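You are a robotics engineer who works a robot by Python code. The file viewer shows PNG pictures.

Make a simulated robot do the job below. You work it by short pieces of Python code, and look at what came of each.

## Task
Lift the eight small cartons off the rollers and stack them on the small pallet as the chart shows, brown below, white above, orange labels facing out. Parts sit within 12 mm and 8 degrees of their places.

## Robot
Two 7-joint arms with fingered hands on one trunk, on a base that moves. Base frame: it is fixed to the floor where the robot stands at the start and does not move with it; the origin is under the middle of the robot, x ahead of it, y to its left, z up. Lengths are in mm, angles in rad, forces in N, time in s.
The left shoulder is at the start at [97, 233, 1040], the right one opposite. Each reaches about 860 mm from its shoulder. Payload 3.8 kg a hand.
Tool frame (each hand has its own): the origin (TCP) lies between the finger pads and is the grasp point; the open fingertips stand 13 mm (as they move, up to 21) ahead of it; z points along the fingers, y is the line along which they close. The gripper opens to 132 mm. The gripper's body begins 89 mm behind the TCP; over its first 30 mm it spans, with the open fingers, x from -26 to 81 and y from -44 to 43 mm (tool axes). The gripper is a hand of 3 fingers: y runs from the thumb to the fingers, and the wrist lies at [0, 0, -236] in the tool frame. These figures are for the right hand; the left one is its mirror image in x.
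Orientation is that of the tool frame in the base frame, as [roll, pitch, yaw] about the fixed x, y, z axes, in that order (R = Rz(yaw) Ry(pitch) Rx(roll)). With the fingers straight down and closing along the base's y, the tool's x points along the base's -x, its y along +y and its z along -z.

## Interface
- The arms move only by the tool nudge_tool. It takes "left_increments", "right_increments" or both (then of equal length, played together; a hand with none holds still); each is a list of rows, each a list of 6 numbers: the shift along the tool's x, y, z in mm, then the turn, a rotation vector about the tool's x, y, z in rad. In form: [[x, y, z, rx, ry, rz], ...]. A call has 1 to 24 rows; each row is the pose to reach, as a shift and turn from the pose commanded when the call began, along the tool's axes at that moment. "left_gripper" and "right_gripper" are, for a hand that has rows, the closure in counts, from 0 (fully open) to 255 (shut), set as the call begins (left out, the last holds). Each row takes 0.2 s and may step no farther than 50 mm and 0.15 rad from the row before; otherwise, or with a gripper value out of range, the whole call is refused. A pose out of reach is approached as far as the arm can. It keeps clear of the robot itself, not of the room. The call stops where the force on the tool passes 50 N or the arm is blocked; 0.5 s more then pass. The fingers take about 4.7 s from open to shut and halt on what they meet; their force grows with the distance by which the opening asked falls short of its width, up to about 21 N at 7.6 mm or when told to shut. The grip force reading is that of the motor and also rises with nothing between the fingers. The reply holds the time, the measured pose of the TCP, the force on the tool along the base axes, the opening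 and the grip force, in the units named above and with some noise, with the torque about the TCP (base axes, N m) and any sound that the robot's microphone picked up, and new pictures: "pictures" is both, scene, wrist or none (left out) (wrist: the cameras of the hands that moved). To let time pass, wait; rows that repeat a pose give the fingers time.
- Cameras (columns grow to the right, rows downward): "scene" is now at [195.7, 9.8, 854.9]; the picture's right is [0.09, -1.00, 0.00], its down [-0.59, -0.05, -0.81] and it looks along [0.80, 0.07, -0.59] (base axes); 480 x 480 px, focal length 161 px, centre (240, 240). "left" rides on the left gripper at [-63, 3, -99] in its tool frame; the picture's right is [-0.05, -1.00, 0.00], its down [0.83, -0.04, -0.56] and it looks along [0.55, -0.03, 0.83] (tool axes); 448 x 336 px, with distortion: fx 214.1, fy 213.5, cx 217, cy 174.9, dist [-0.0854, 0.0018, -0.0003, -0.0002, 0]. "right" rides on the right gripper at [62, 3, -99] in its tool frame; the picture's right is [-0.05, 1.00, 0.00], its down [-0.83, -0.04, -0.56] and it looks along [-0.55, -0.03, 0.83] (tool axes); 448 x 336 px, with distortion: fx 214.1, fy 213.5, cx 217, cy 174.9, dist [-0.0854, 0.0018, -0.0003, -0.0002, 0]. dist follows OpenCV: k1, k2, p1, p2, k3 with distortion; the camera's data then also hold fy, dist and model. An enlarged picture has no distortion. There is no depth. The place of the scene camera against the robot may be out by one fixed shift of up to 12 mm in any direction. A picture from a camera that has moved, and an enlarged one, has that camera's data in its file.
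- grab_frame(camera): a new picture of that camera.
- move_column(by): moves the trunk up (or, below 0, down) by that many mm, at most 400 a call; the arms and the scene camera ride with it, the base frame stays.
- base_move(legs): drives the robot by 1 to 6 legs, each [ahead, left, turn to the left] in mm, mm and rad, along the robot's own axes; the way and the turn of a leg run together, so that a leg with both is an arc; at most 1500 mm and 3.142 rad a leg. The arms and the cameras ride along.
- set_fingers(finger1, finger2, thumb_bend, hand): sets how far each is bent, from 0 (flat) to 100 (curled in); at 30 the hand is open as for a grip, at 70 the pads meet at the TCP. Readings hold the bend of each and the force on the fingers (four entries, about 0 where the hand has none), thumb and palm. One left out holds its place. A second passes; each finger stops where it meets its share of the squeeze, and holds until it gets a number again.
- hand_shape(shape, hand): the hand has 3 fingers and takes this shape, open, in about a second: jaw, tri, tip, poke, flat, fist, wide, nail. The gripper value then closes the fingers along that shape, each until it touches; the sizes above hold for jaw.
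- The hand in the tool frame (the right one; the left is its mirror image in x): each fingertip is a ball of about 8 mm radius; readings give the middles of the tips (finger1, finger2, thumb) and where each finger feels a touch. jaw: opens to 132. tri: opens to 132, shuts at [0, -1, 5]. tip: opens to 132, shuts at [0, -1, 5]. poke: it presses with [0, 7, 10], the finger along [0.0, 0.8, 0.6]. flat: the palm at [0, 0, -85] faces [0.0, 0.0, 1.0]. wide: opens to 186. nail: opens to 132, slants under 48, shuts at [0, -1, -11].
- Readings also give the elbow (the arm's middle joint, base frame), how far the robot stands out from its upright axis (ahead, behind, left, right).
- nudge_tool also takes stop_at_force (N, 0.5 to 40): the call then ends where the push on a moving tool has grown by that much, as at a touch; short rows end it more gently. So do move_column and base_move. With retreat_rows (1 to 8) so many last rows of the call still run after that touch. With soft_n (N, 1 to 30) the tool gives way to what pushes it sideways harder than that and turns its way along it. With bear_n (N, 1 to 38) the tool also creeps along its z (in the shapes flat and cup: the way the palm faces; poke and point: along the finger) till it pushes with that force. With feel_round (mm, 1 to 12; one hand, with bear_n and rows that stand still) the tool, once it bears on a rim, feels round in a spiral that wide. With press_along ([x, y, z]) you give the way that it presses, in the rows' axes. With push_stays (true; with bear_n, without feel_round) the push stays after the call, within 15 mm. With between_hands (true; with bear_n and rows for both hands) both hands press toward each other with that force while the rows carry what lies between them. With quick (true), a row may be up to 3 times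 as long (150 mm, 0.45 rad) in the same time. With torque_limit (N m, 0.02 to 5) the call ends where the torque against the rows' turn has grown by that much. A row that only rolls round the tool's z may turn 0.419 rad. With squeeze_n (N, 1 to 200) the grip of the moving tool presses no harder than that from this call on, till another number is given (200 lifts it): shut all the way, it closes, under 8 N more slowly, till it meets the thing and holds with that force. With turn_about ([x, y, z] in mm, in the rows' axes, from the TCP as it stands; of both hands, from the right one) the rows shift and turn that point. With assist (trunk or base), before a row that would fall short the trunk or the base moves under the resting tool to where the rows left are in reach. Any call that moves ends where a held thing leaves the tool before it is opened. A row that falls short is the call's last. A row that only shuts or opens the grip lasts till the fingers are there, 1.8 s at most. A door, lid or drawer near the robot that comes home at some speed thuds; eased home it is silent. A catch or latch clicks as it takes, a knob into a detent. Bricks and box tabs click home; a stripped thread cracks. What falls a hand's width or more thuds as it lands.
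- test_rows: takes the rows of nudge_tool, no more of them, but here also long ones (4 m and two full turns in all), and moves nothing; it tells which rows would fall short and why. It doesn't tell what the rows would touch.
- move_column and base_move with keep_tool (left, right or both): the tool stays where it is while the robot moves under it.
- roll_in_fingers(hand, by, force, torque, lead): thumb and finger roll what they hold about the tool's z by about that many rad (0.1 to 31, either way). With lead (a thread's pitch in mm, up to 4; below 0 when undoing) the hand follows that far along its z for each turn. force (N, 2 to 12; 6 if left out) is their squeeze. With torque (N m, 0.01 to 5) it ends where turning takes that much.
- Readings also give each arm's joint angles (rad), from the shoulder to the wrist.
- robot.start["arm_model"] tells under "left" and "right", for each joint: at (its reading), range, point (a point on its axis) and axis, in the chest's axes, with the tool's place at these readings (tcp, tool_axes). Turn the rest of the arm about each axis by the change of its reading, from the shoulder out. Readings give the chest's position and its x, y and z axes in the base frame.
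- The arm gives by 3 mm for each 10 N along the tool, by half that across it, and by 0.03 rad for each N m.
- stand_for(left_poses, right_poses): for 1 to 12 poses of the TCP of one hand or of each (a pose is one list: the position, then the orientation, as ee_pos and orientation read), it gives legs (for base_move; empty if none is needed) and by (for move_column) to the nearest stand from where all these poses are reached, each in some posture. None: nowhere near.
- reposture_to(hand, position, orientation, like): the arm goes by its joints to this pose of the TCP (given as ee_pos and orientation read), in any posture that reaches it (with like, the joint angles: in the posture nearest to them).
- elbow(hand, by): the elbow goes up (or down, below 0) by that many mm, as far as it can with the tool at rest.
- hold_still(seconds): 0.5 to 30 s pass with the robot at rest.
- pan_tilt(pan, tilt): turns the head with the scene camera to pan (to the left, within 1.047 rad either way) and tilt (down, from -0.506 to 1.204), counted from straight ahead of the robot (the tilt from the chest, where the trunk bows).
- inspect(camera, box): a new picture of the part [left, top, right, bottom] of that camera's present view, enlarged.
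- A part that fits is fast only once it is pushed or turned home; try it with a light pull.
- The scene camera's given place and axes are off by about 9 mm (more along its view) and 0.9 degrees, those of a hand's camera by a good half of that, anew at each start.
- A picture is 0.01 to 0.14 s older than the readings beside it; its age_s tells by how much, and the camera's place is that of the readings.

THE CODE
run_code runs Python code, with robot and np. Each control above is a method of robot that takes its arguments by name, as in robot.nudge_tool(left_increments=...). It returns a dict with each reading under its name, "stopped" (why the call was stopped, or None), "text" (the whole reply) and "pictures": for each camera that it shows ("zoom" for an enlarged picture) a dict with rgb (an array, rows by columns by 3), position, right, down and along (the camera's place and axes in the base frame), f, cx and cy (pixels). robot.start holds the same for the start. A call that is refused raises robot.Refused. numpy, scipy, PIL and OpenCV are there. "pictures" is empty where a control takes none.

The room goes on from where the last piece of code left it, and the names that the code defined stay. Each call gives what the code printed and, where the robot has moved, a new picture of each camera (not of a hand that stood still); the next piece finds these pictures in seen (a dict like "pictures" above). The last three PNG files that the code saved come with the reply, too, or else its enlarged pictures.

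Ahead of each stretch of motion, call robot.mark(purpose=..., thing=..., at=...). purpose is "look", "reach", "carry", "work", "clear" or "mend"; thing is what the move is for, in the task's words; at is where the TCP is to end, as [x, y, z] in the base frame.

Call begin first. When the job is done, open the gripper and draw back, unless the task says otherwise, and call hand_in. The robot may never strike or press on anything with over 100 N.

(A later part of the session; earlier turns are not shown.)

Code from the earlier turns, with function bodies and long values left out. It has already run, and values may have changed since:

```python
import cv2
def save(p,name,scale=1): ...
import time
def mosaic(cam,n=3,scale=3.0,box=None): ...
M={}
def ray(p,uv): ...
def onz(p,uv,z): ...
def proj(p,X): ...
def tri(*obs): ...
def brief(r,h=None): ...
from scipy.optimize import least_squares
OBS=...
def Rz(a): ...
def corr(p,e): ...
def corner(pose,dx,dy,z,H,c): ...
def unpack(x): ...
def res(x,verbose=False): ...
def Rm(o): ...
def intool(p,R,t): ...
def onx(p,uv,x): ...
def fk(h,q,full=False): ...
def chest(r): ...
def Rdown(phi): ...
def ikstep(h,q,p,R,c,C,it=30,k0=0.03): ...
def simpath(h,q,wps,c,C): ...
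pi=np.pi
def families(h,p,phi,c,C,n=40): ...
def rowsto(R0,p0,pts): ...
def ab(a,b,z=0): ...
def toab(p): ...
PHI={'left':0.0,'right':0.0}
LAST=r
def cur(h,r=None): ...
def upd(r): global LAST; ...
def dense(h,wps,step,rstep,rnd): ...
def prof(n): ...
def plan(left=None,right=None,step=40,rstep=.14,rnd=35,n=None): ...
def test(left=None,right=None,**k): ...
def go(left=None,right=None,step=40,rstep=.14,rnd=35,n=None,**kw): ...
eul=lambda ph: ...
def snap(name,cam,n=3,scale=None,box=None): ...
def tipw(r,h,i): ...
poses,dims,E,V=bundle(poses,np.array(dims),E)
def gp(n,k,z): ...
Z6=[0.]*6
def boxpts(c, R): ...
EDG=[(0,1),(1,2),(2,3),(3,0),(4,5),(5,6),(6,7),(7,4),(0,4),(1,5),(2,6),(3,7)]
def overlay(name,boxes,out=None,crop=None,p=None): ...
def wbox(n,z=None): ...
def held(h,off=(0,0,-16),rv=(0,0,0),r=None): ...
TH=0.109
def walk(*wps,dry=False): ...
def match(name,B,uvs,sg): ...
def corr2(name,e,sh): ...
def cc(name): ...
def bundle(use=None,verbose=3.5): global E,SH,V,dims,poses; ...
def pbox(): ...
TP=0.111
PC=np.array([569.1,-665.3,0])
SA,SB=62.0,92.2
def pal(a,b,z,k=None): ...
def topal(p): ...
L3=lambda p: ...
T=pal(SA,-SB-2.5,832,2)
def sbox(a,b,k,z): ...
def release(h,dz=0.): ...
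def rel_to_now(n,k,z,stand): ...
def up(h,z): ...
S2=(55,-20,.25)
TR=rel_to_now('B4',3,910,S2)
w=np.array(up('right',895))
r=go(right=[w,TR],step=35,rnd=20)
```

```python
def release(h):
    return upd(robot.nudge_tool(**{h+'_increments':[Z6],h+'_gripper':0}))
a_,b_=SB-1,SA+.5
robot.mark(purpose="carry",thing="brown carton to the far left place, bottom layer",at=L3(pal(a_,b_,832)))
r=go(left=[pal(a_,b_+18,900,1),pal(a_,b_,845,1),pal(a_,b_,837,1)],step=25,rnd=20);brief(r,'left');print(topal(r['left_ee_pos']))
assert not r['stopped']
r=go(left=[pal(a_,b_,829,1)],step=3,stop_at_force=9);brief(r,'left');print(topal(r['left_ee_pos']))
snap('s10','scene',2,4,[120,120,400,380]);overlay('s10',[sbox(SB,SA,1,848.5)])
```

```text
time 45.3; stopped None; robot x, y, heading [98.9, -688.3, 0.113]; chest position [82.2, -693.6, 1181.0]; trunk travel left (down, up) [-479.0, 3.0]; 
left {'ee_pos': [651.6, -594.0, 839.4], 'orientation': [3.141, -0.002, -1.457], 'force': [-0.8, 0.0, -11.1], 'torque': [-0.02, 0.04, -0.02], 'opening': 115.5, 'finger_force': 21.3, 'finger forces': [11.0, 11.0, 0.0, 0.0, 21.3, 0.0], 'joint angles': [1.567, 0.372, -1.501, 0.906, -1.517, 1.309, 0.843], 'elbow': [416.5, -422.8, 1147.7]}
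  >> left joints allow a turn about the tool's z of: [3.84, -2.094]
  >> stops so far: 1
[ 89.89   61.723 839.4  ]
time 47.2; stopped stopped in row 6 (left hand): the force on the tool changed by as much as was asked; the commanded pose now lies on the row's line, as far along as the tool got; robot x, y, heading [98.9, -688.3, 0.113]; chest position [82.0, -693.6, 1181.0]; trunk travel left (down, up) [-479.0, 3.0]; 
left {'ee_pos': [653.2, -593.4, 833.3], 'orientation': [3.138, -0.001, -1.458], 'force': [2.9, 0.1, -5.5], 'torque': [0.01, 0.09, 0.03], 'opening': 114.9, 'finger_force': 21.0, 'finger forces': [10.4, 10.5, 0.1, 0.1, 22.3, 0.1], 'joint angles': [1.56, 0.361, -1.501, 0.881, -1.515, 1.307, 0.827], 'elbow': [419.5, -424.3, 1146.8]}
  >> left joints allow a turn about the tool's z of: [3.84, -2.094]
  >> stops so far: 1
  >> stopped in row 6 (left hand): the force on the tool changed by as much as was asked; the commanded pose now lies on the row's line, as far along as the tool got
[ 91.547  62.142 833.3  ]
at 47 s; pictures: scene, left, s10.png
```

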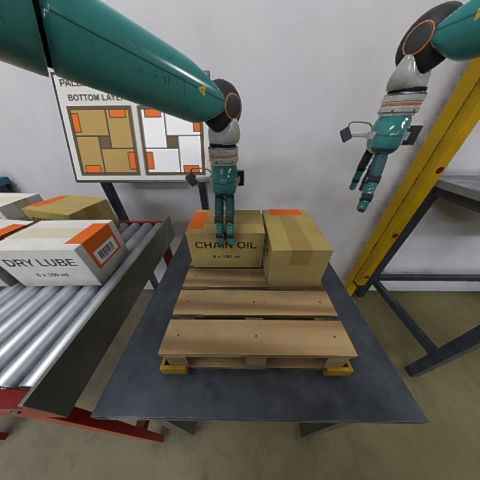

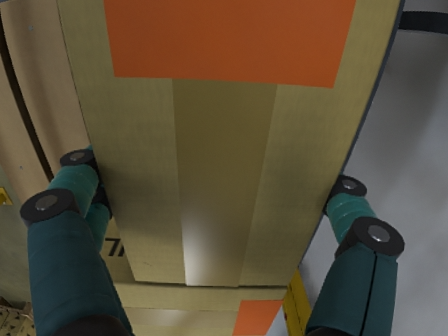

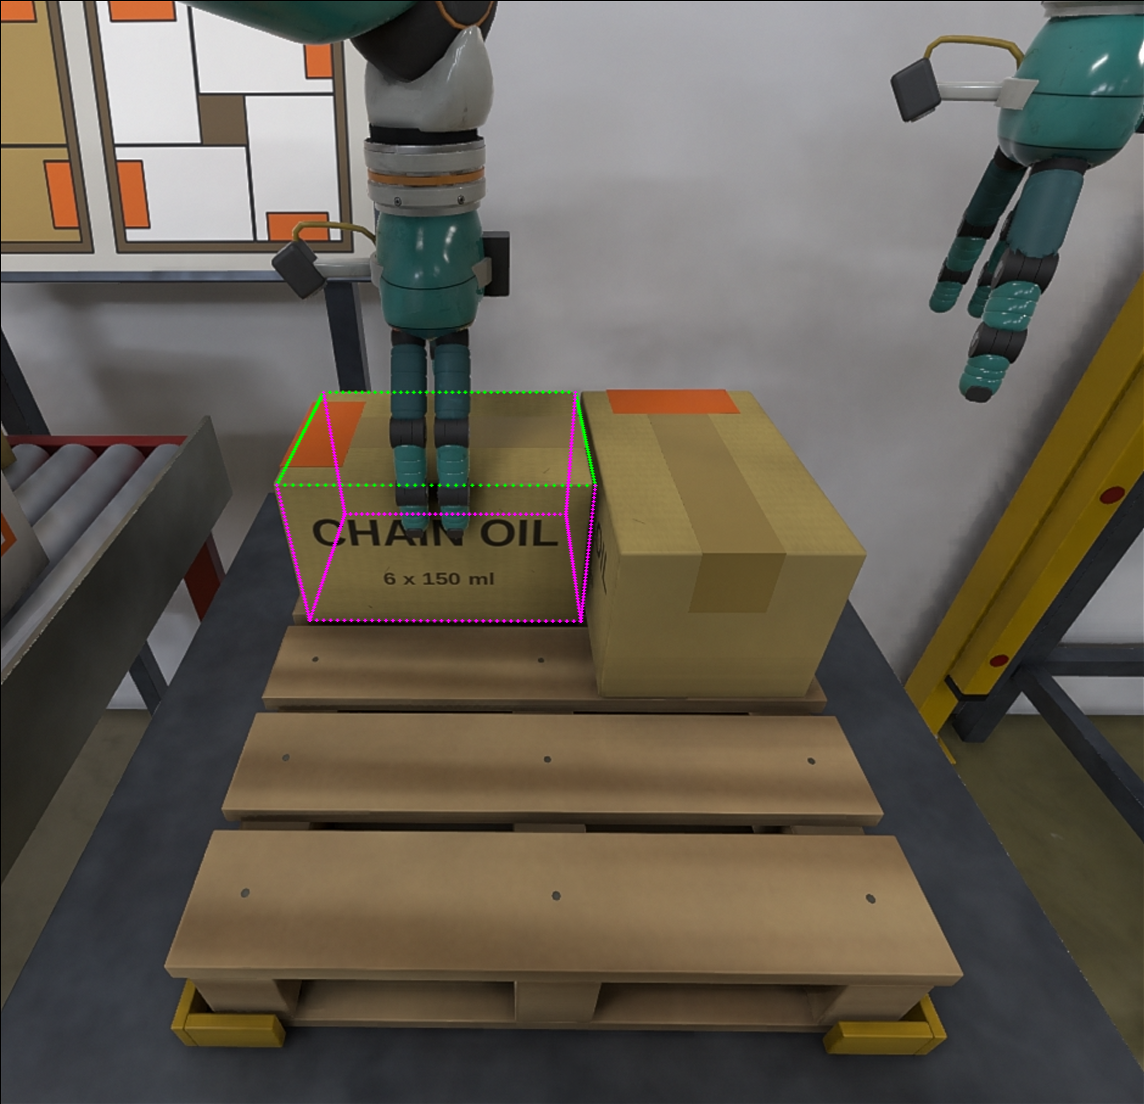

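```python
TL=rel_to_now('B3',1,910,S2)
robot.mark(purpose="clear",thing="brown carton on the far left place",at=L3(TL))
r=release('left');brief(r,'left')
assert r['left_opening']>127
r=go(left=[up('left',895),TL],step=35,rnd=20);brief(r,'left')
snap('l11','left');overlay('l11',[sbox(SA,-SB,2,848.5),sbox(SB,SA,1,848.5),pbox()])
walk((-62,-360,0),S2,dry=True)
```

```text
time 49.1; stopped None; robot x, y, heading [98.9, -688.3, 0.113]; chest position [82.1, -694.6, 1181.9]; trunk travel left (down, up) [-479.0, 3.0]; 
left {'ee_pos': [653.2, -593.0, 832.8], 'orientation': [3.136, -0.001, -1.458], 'force': [1.0, -0.4, 0.5], 'torque': [-0.02, -0.03, -0.01], 'opening': 132.2, 'finger_force': 0.1, 'finger forces': [0.0, 0.0, 0.0, 0.0, 0.5, 0.0], 'joint angles': [1.559, 0.358, -1.501, 0.874, -1.515, 1.307, 0.824], 'elbow': [415.4, -425.4, 1146.5]}
  >> left joints allow a turn about the tool's z of: [3.84, -2.094]
  >> stops so far: 1
time 51.4; stopped None; robot x, y, heading [98.9, -688.3, 0.113]; chest position [82.1, -694.6, 1181.9]; trunk travel left (down, up) [-479.0, 3.0]; 
left {'ee_pos': [592.2, -525.8, 910.7], 'orientation': [-3.133, 0.002, -1.724], 'force': [0.4, 0.2, -0.1], 'torque': [0.0, 0.01, -0.02], 'opening': 132.2, 'finger_force': 0.1, 'finger forces': [0.1, 0.1, 0.1, 0.0, 0.0, 0.1], 'joint angles': [1.611, 0.763, -1.47, 1.473, -1.513, 1.365, 0.768], 'elbow': [387.0, -312.1, 1203.0]}
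  >> left joints allow a turn about the tool's z of: [3.665, -2.269]
  >> stops so far: 1
leg [-85. 335.] -0.004 min leg dist 303
leg [159. 324.] 0.25 min leg dist 294
at 51 s; pictures: scene, left, l11.png
```

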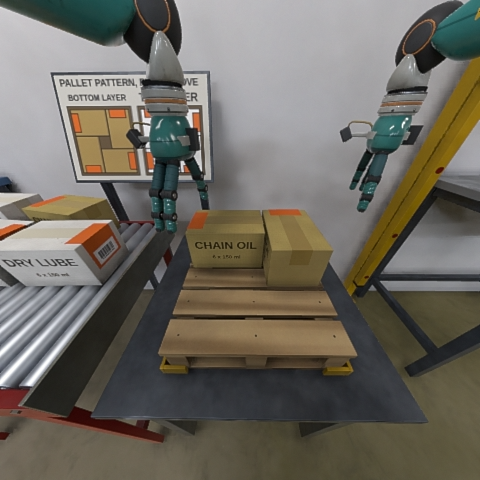

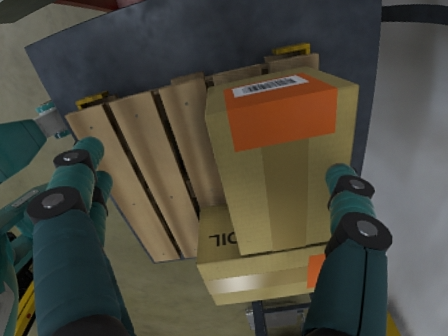

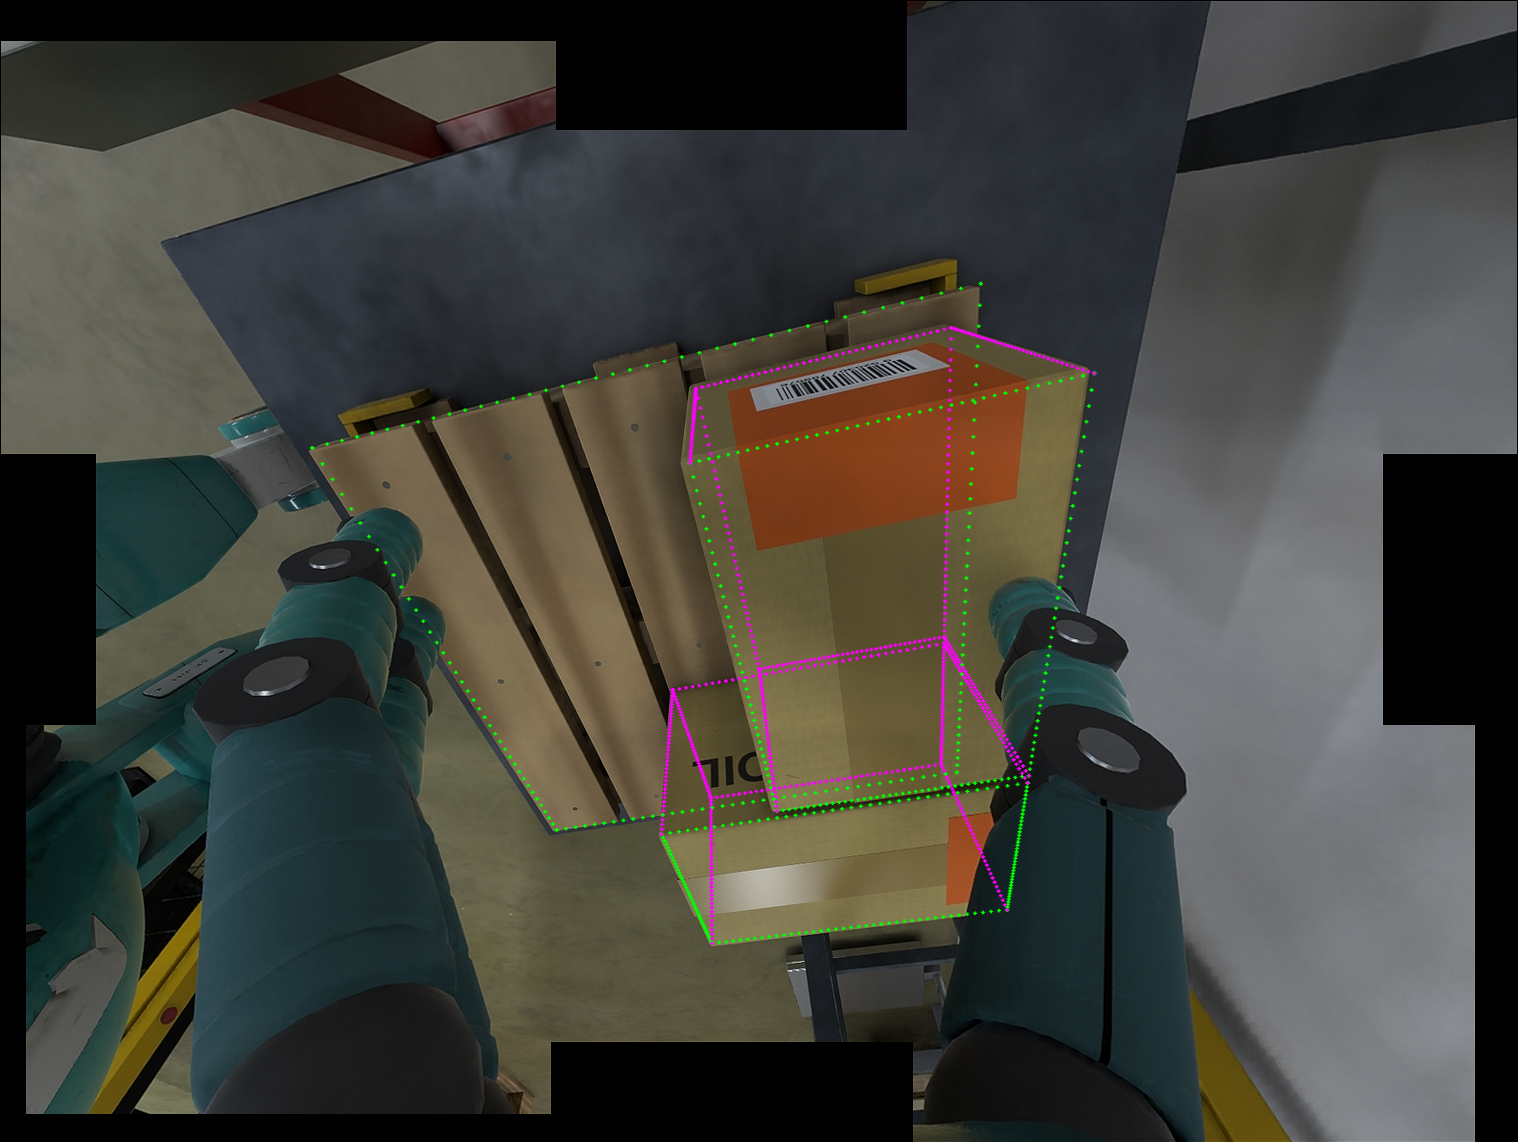

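```python
poses['bFR']=np.r_[pal(SA,-SB,0)[:2],TP+pi/2];poses['bFL']=np.r_[pal(SB,SA,0)[:2],TP]
def addobs(v,n,uvs):
    W,L,H,zt,px,py,pz=dims;z=pz+H if n[0]=='b' else pz+2*H if n[0]=='t' else zt
    cs=['FL','FR','NL','NR']+([] if n=='P' else ['bFL','bFR','bNL','bNR'])
    U=np.array([proj(cc(v),corner(poses[n],px,py,pz,0,c) if n=='P' else corner(poses[n],W,L,z,H,c)) for c in cs])
    for uv in uvs:
        i=np.linalg.norm(U-uv,axis=1).argmin();OBS.setdefault(v,{}).setdefault(n,{})[cs[i]]=uv
addobs('l11','P',[(310,449),(979,286),(556,831)]);addobs('l11','bFL',[(680,462),(1090,371),(773,812)]);addobs('l11','bFR',[(658,836),(710,946)])
addobs('r9','P',[(185,513)]);addobs('r9','bFR',[(103,404),(333,349)])
robot.mark(purpose="reach",thing="the other two brown cartons",at=[700,-76,833])
r=walk((-78,-330,0),S2);brief(r)
snap('r12','right');snap('l12','left');snap('s12','scene')
overlay('r12',[wbox('B4')[:4]]);overlay('l12',[wbox('B3')[:4],wbox('W3')[:4]])
```

```text
leg [-101.  365.] -0.004 min leg dist 305
leg [171. 292.] 0.25 min leg dist 312
landed ab [ 55.531 -23.883] 0.249
time 58.3; stopped None; robot x, y, heading [57.8, -17.7, 0.358]; chest position [42.8, -20.8, 1181.7]; trunk travel left (down, up) [-479.0, 3.0]; 
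left {'ee_pos': [495.1, 263.9, 909.3], 'orientation': [-3.134, 0.003, -1.479], 'force': [-0.7, 0.0, 0.4], 'torque': [-0.01, -0.03, -0.03], 'opening': 132.2, 'finger_force': 0.0, 'finger forces': [0.0, 0.1, 0.0, 0.0, 0.0, 0.0], 'joint angles': [1.611, 0.763, -1.47, 1.47, -1.513, 1.365, 0.766], 'elbow': [248.4, 424.7, 1204.3]}
right {'ee_pos': [700.6, -78.0, 910.1], 'orientation': [-3.137, -0.002, 1.454], 'force': [-0.4, -0.1, -0.4], 'torque': [-0.01, -0.01, 0.0], 'opening': 131.6, 'finger_force': 0.1, 'finger forces': [0.0, 0.0, 0.0, 0.1, 0.0, 0.0], 'joint angles': [1.461, 0.911, -1.304, 1.11, -1.538, 1.452, -2.169], 'elbow': [483.4, -281.7, 1182.3]}
  >> stops so far: 1
at 58 s; pictures: scene, right, left, s12.png, r12.png, l12.png
```

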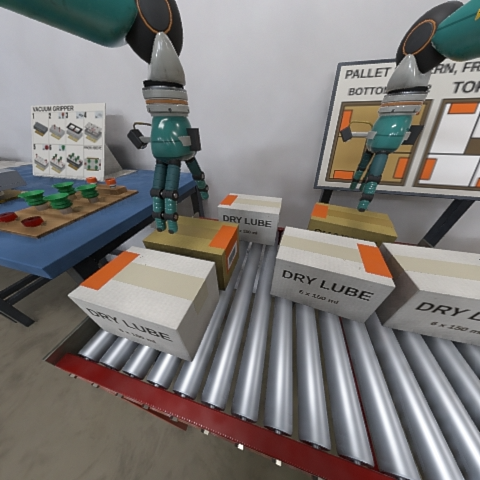

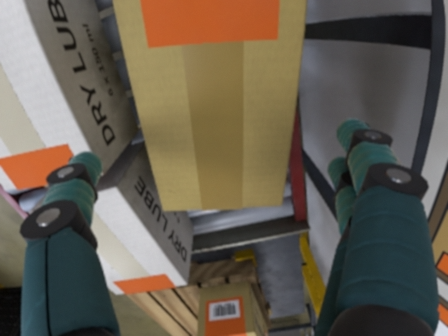

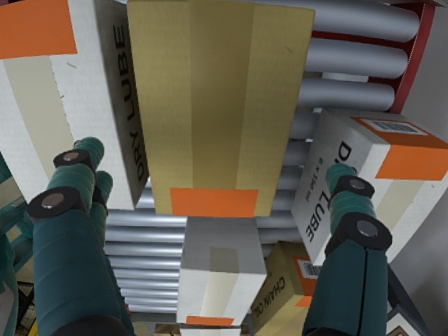

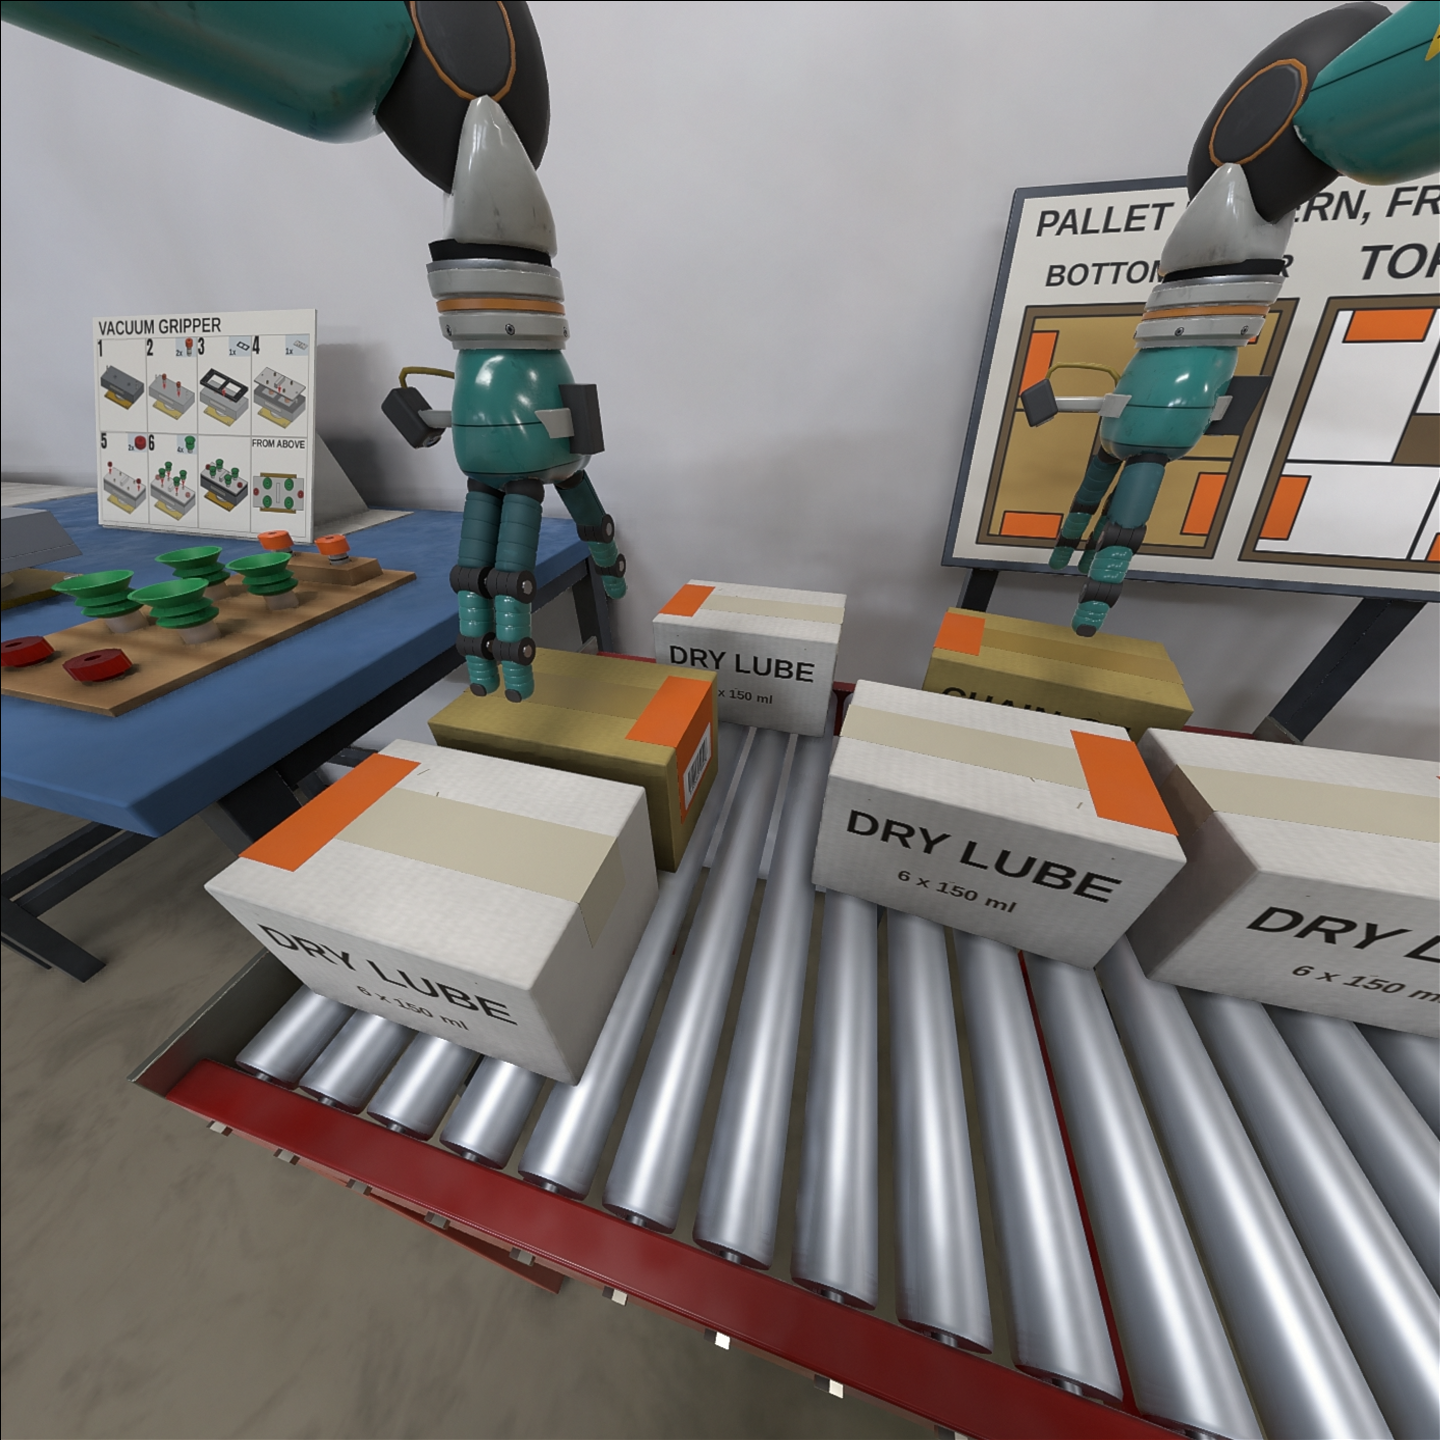

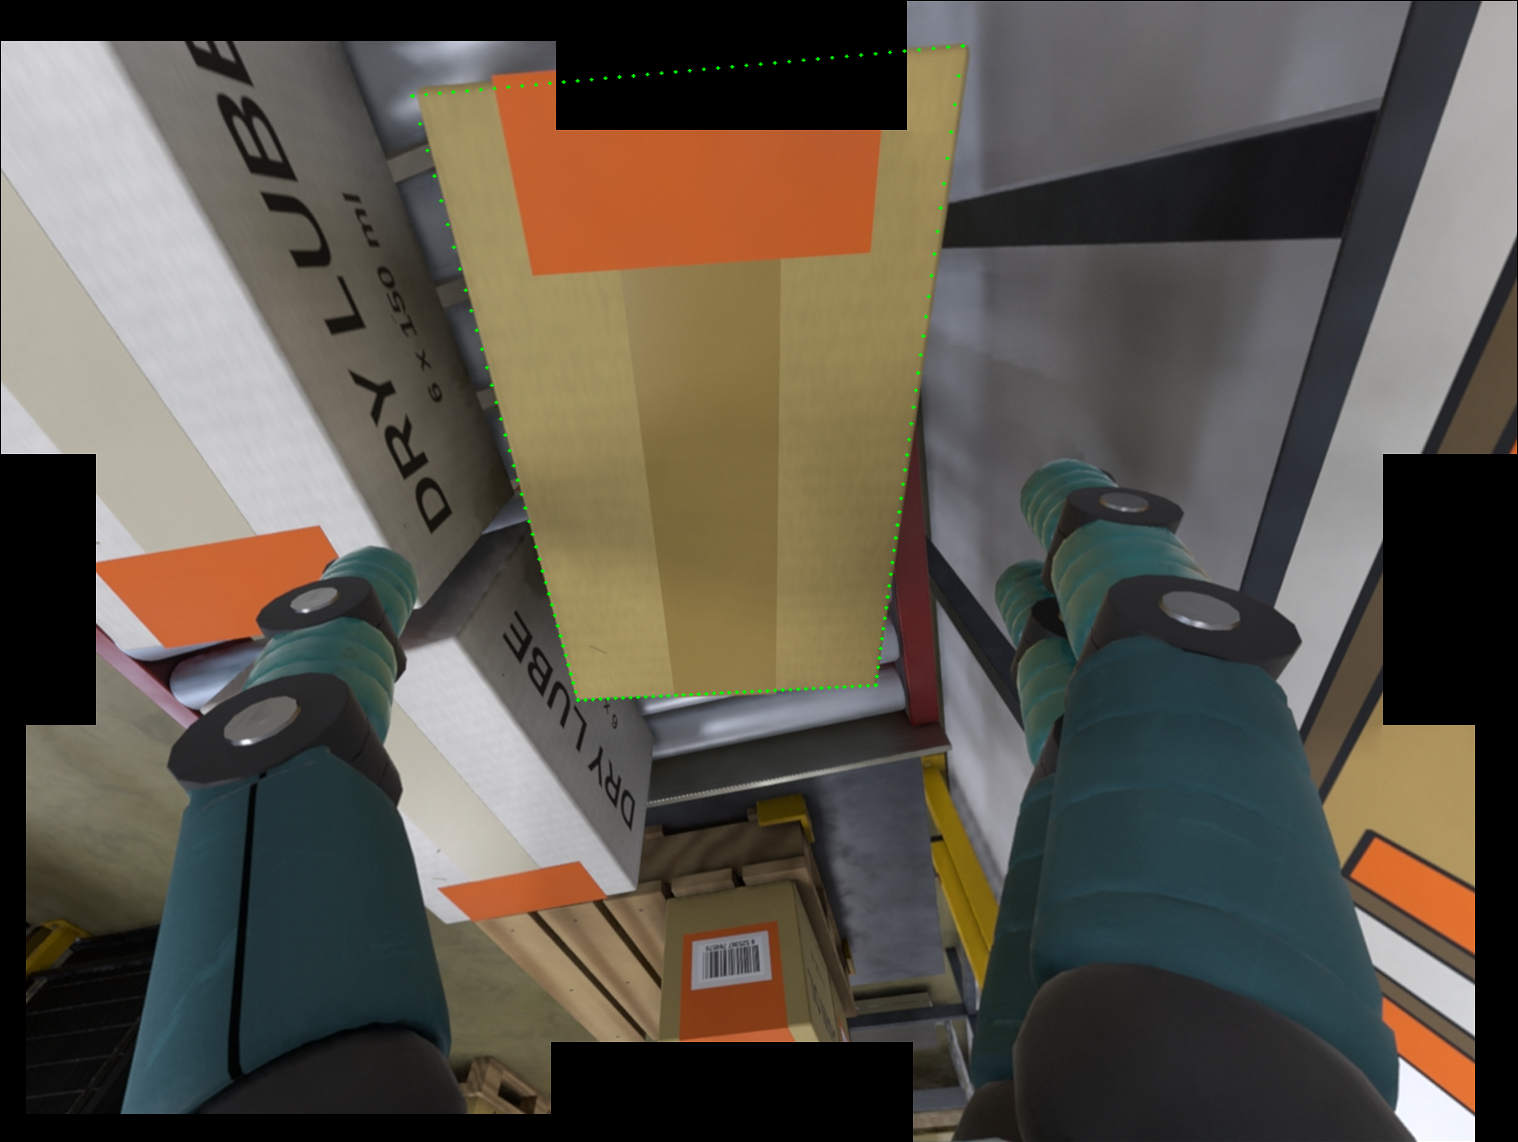

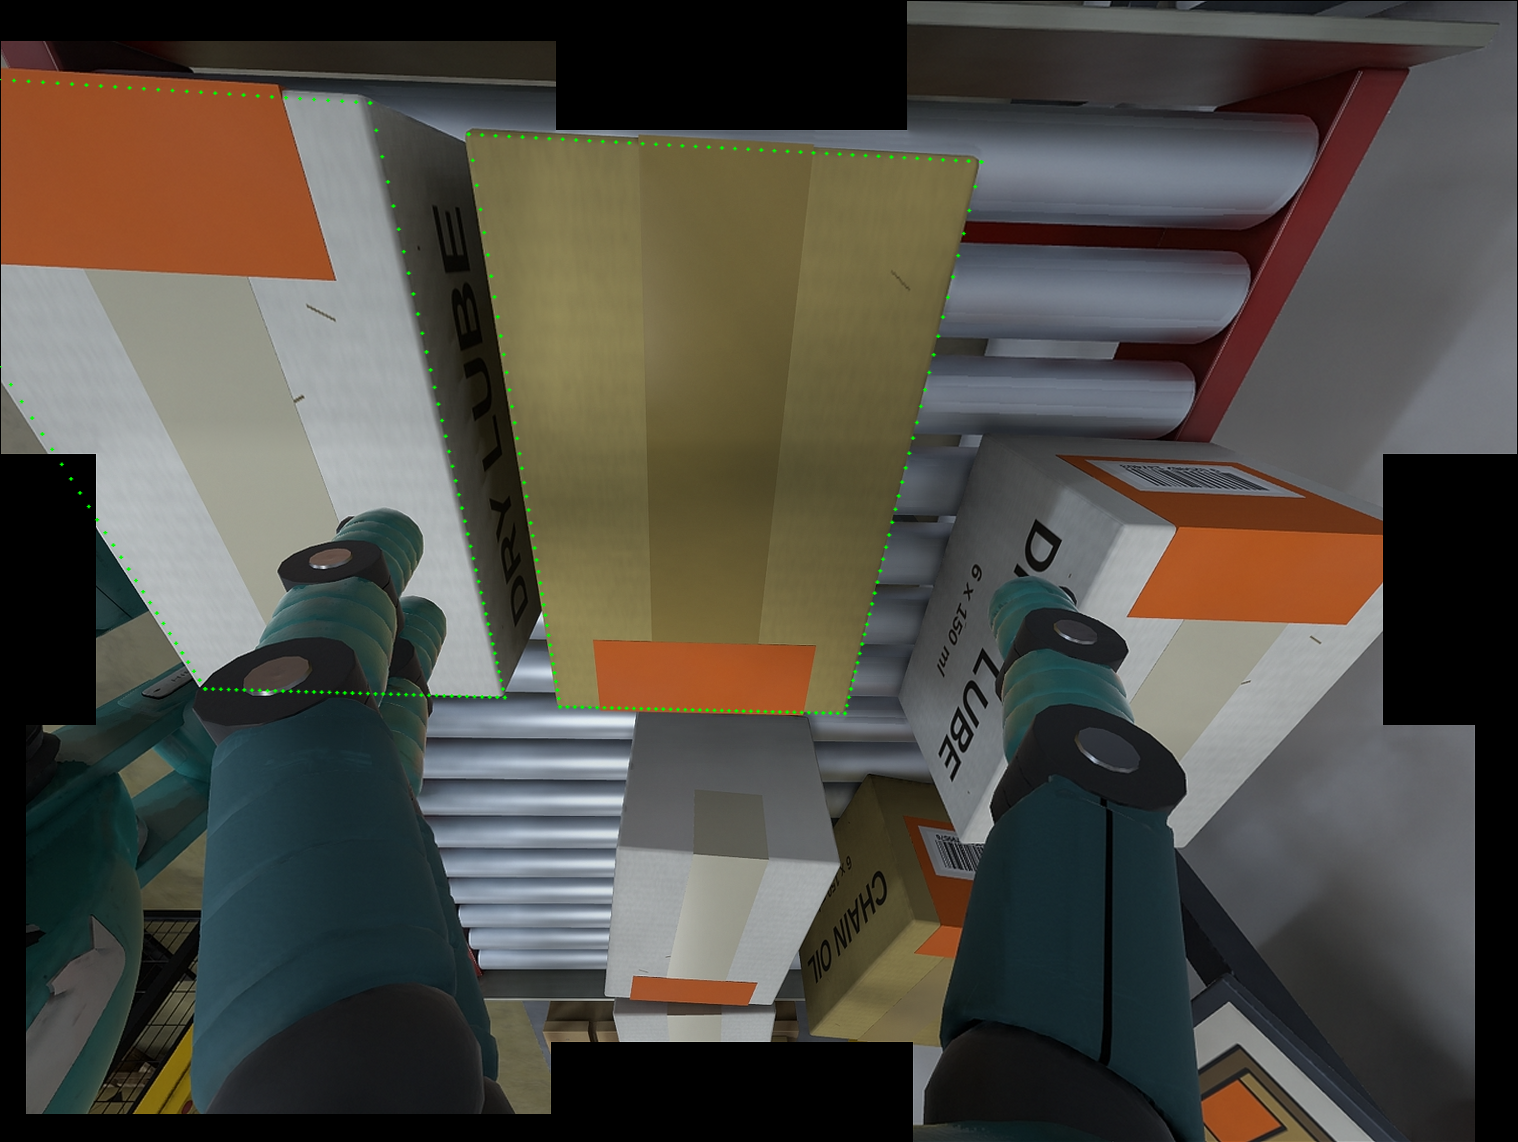

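```python
ZG=832.
def gpo(n,k,z,da=0,db=0):
    p=poses[n];d=Rz(p[2])@np.array([da,db,0]);return [p[0]+d[0],p[1]+d[1],z,p[2]+k*pi/2]
r=go(left=[gpo('B3',1,868,2.3,.4)],right=[gpo('B4',3,868,.6,.3)],step=18);brief(r)
r=go(left=[gpo('B3',1,863,2.3,.4),gpo('B3',1,ZG,2.3,.4)],right=[gpo('B4',3,863,.6,.3),gpo('B4',3,ZG,.6,.3)],step=6,rnd=2,stop_at_force=10);brief(r)
assert not r['stopped']
def grip(**t):
    rows={}
    for h,w in t.items():
        p,R,ph=cur(h);rw=rowsto(R,p,[(np.array(w[:3]),Rdown(w[3]))])[0]
        rows[h+'_increments']=[[x*.5 for x in rw]]+[rw]*6;rows[h+'_gripper']=255
    r=upd(robot.nudge_tool(**rows));brief(r)
    for h in t: print(r.get(h+'_touch'),r[h+'_fingertips'])
    return r
r=grip(left=gpo('B3',1,ZG,0,.4),right=gpo('B4',3,ZG,.6,.3))
```

```text
time 60.2; stopped None; robot x, y, heading [57.8, -17.5, 0.358]; chest position [42.8, -20.9, 1181.7]; trunk travel left (down, up) [-479.0, 3.0]; 
left {'ee_pos': [498.2, 266.5, 866.6], 'orientation': [3.14, 0.0, -1.48], 'force': [-0.4, -0.4, -0.3], 'torque': [0.01, 0.0, -0.01], 'opening': 132.2, 'finger_force': 0.1, 'finger forces': [0.0, 0.0, 0.0, 0.1, 0.0, 0.0], 'joint angles': [1.552, 0.721, -1.494, 1.414, -1.552, 1.312, 0.744], 'elbow': [254.2, 415.8, 1180.8]}
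right {'ee_pos': [699.4, -75.9, 866.7], 'orientation': [-3.137, -0.001, 1.463], 'force': [0.0, 0.3, -0.3], 'torque': [0.0, 0.02, 0.05], 'opening': 131.6, 'finger_force': 0.0, 'finger forces': [0.0, 0.0, 0.1, 0.1, 0.1, 0.0], 'joint angles': [1.405, 0.864, -1.319, 1.063, -1.562, 1.386, -2.196], 'elbow': [483.6, -277.1, 1160.9]}
  >> left joints allow a turn about the tool's z of: [3.665, -2.269]
  >> right joints allow a turn about the tool's z of: [5.061, -0.698]
  >> stops so far: 1
time 62.3; stopped None; robot x, y, heading [57.8, -17.5, 0.358]; chest position [42.5, -21.0, 1181.7]; trunk travel left (down, up) [-479.0, 3.0]; 
left {'ee_pos': [497.6, 266.9, 833.9], 'orientation': [3.137, 0.002, -1.472], 'force': [-0.5, -0.1, 2.5], 'torque': [0.03, 0.02, -0.02], 'opening': 132.1, 'finger_force': 0.1, 'finger forces': [0.6, 0.8, 0.0, 0.0, 0.1, 0.0], 'joint angles': [1.503, 0.684, -1.515, 1.374, -1.587, 1.267, 0.742], 'elbow': [255.2, 408.0, 1162.4]}
right {'ee_pos': [700.8, -76.9, 832.6], 'orientation': [3.135, 0.002, 1.463], 'force': [-1.2, -0.1, 0.6], 'torque': [0.0, 0.0, 0.02], 'opening': 131.7, 'finger_force': 0.1, 'finger forces': [0.3, 0.1, 0.0, 0.1, 0.5, 0.0], 'joint angles': [1.361, 0.826, -1.335, 1.019, -1.592, 1.326, -2.208], 'elbow': [482.3, -268.4, 1140.8]}
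  >> left joints allow a turn about the tool's z of: [3.665, -2.269]
  >> right joints allow a turn about the tool's z of: [5.236, -0.698]
  >> stops so far: 1
time 63.8; stopped None; robot x, y, heading [57.8, -17.5, 0.358]; chest position [42.2, -22.2, 1180.8]; trunk travel left (down, up) [-479.0, 3.0]; 
left {'ee_pos': [495.8, 264.7, 832.5], 'orientation': [-3.136, 0.004, -1.472], 'force': [1.7, 1.2, 2.8], 'torque': [-0.01, 0.06, -0.01], 'opening': 123.2, 'finger_force': 20.8, 'finger forces': [11.0, 11.1, 0.0, 0.0, 23.0, 0.0], 'joint angles': [1.499, 0.686, -1.518, 1.388, -1.599, 1.258, 0.757], 'elbow': [253.4, 412.4, 1158.5]}
right {'ee_pos': [701.2, -76.6, 833.7], 'orientation': [3.14, -0.001, 1.47], 'force': [-2.4, -1.7, 3.4], 'torque': [-0.02, -0.17, 0.01], 'opening': 124.5, 'finger_force': 21.0, 'finger forces': [10.2, 11.5, 0.1, 0.0, 23.9, 0.0], 'joint angles': [1.361, 0.82, -1.333, 1.011, -1.587, 1.328, -2.22], 'elbow': [479.7, -267.2, 1137.2]}
  >> left joints allow a turn about the tool's z of: [3.665, -2.269]
  >> right joints allow a turn about the tool's z of: [5.236, -0.698]
  >> stops so far: 1
[[-11.0, 60.3, -17.6], [12.2, 60.2, -17.8], [0.3, -57.7, -17.9]] [[-12.8, 67.1, 7.4], [11.4, 66.5, 6.9], [0.1, -64.6, 4.4]]
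[[12.6, 60.4, -16.7], [-10.7, 58.7, -16.6], [0.6, -59.2, -16.6]] [[12.1, 66.6, 6.7], [-12.2, 66.1, 7.3], [1.1, -66.9, 6.0]]
at 64 s; pictures: scene, right, left
```

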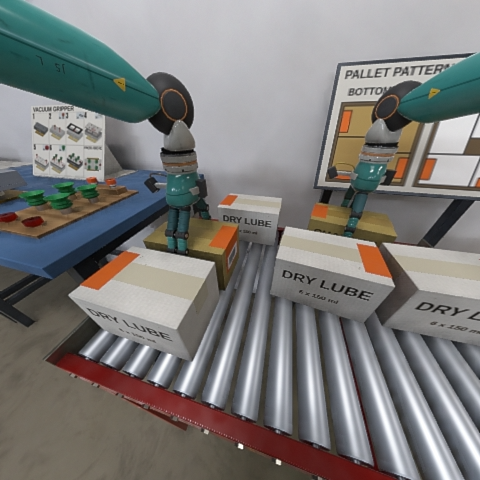

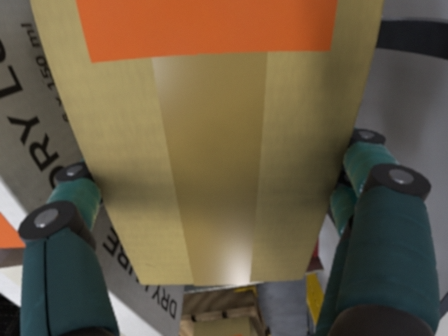

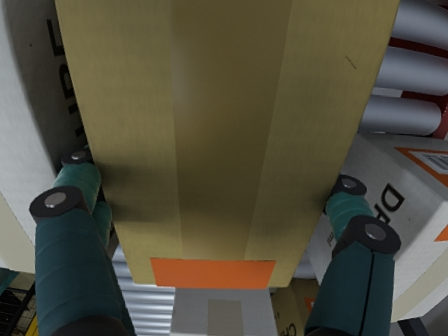

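```python
robot.mark(purpose="carry",thing="two brown cartons to the near places, bottom layer",at=L3(pal(-SA,SB,833)))
r=go(left=[up('left',862)],right=[up('right',862)],step=9);brief(r)
for h in PHI: print(r.get(h+'_touch'),r[h+'_fingertips'])
```

```text
time 66.2; stopped None; robot x, y, heading [57.8, -17.5, 0.358]; chest position [44.2, -21.7, 1180.4]; trunk travel left (down, up) [-479.0, 3.0]; 
left {'ee_pos': [496.5, 264.5, 859.8], 'orientation': [3.14, -0.007, -1.47], 'force': [0.5, -0.8, -10.6], 'torque': [0.02, 0.0, 0.0], 'opening': 122.3, 'finger_force': 21.3, 'finger forces': [9.0, 8.9, 0.1, 0.1, 17.7, 0.0], 'joint angles': [1.536, 0.724, -1.492, 1.431, -1.564, 1.299, 0.763], 'elbow': [249.7, 421.0, 1175.5]}
right {'ee_pos': [700.5, -75.2, 859.6], 'orientation': [-3.141, -0.001, 1.469], 'force': [0.0, 0.7, -11.5], 'torque': [0.03, -0.02, -0.02], 'opening': 124.0, 'finger_force': 20.7, 'finger forces': [8.6, 9.2, 0.0, 0.1, 17.8, 0.0], 'joint angles': [1.396, 0.857, -1.321, 1.061, -1.573, 1.374, -2.197], 'elbow': [483.9, -272.1, 1158.6]}
  >> left joints allow a turn about the tool's z of: [3.665, -2.269]
  >> right joints allow a turn about the tool's z of: [5.061, -0.698]
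  >> stops so far: 1
[[-12.5, 61.2, -4.5], [12.3, 60.4, -3.8], [0.1, -56.7, 1.1]] [[-11.2, 67.9, 6.9], [11.7, 67.4, 6.8], [-0.1, -63.7, 5.9]]
[[12.8, 59.8, 0.0], [-10.8, 60.3, -1.1], [0.4, -59.1, -5.2]] [[12.1, 66.6, 6.7], [-11.8, 64.8, 8.3], [0.0, -65.2, 5.8]]
at 66 s; pictures: scene, right, left
```

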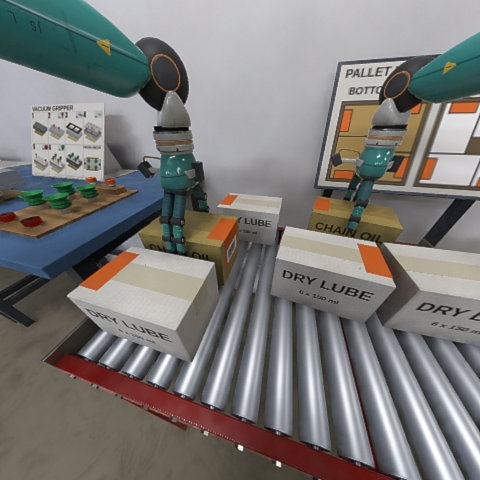

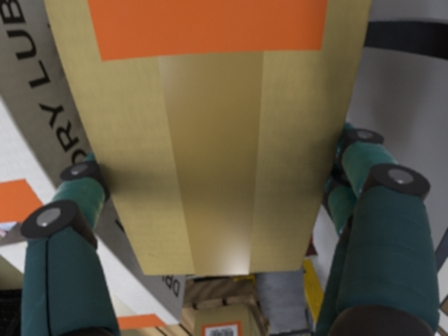

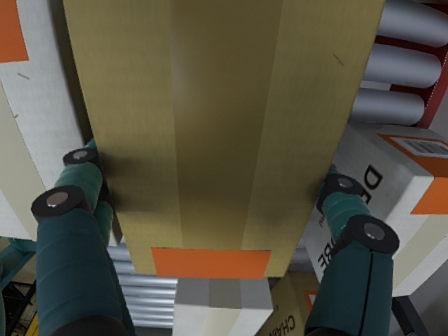

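```python
def edgefit(views,make,x0,sig,iters=6,R0=25,extra=None):
    x=np.array(x0,float);x0=x.copy()
    G={v:cv2.GaussianBlur(M[v]['rgb'].astype(np.float32),(0,0),1.0) for v in views};Pc={v:cc(v) for v in views}
    FAC=[(0,1,2,3),(4,5,6,7),(0,1,5,4),(1,2,6,5),(2,3,7,6),(3,0,4,7)]
    for it in range(iters):
        R=max(4,R0*0.6**it);B=make(x);cen=B.mean(0);cons=[]
        for v in views:
            p=Pc[v];h_,w_=G[v].shape[:2]
            vis=[f for f in FAC if (B[list(f)].mean(0)-cen)@(p['position']-B[list(f)].mean(0))>0]
            Rv=R if p['cam']!='scene' else max(3,R/2.5)
            for i,j in EDG:
                if sum(i in f and j in f for f in vis)!=1: continue
                for t_ in np.linspace(.05,.95,30):
                    X=B[i]+t_*(B[j]-B[i])
                    if (X-p['position'])@p['along']<15: continue
                    u=proj(p,X);d=proj(p,X+.001*(B[j]-B[i]))-u;n=np.array([-d[1],d[0]])/np.linalg.norm(d)
                    ss=np.arange(-Rv-1,Rv+1.01,.5);U=u-.5+ss[:,None]*n
                    if U.min()<2 or U[:,0].max()>w_-3 or U[:,1].max()>h_-3: continue
                    pr_=cv2.remap(G[v],U[None,:,0].astype(np.float32),U[None,:,1].astype(np.float32),cv2.INTER_LINEAR)[0]
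                    if pr_.sum(1).min()<3 or (pr_[:,1]-pr_[:,0]).max()>18: continue
                    g=np.linalg.norm(pr_[4:]-pr_[:-4],axis=1);k=g.argmax()
                    if g[k]>8 and 0<k<len(g)-1: cons.append((v,i,j,t_,u+ss[k+2]*n,n))
        def rs(x):
            B=make(x)
            return np.r_[[(proj(Pc[v],B[i]+t_*(B[j]-B[i]))-u)@n/2 for v,i,j,t_,u,n in cons],(x-x0)/np.array(sig)]
        so=least_squares(rs,x,loss='cauchy',f_scale=max(1,R/6),x_scale=np.array(sig));x=so.x
    return x,len(cons),float(np.median(np.abs(so.fun[:len(cons)]))*2)
def fitheld(h,views,z0=-14):
    rr=M[views[0]]['r']
    x,n,e=edgefit(views,lambda x:held(h,x[:3],x[3:],rr),[0,0,z0,0,0,0],[5,5,5,.03,.03,.03]);print(h,x,n,round(e,2));return x
snap('r13','right');snap('l13','left');snap('s13','scene')
XL=fitheld('left',['l13','s13'],-10);XR=fitheld('right',['r13','s13'],-10)
time.sleep(3)
snap('r13b','right');snap('l13b','left')
fitheld('left',['l13b','s13'],-10);fitheld('right',['r13b','s13'],-10)
overlay('l13b',[held('left',XL[:3],XL[3:])[:4]]);overlay('r13b',[held('right',XR[:3],XR[3:])[:4]])
overlay('s13',[held('left',XL[:3],XL[3:]),held('right',XR[:3],XR[3:]),wbox('W3')[:4]],crop=(180,450,1300,1100))
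```

```text
left [ -0.52    0.229 -10.455  -0.038   0.014  -0.008] 175 0.93
right [-1.224  0.104 -8.061  0.002 -0.002  0.014] 184 0.48
left [ -0.544   0.261 -10.441  -0.039   0.014  -0.007] 176 0.82
right [-1.22   0.094 -8.058  0.002 -0.002  0.014] 184 0.46
at 66 s; pictures: l13b.png, r13b.png, s13.png
```

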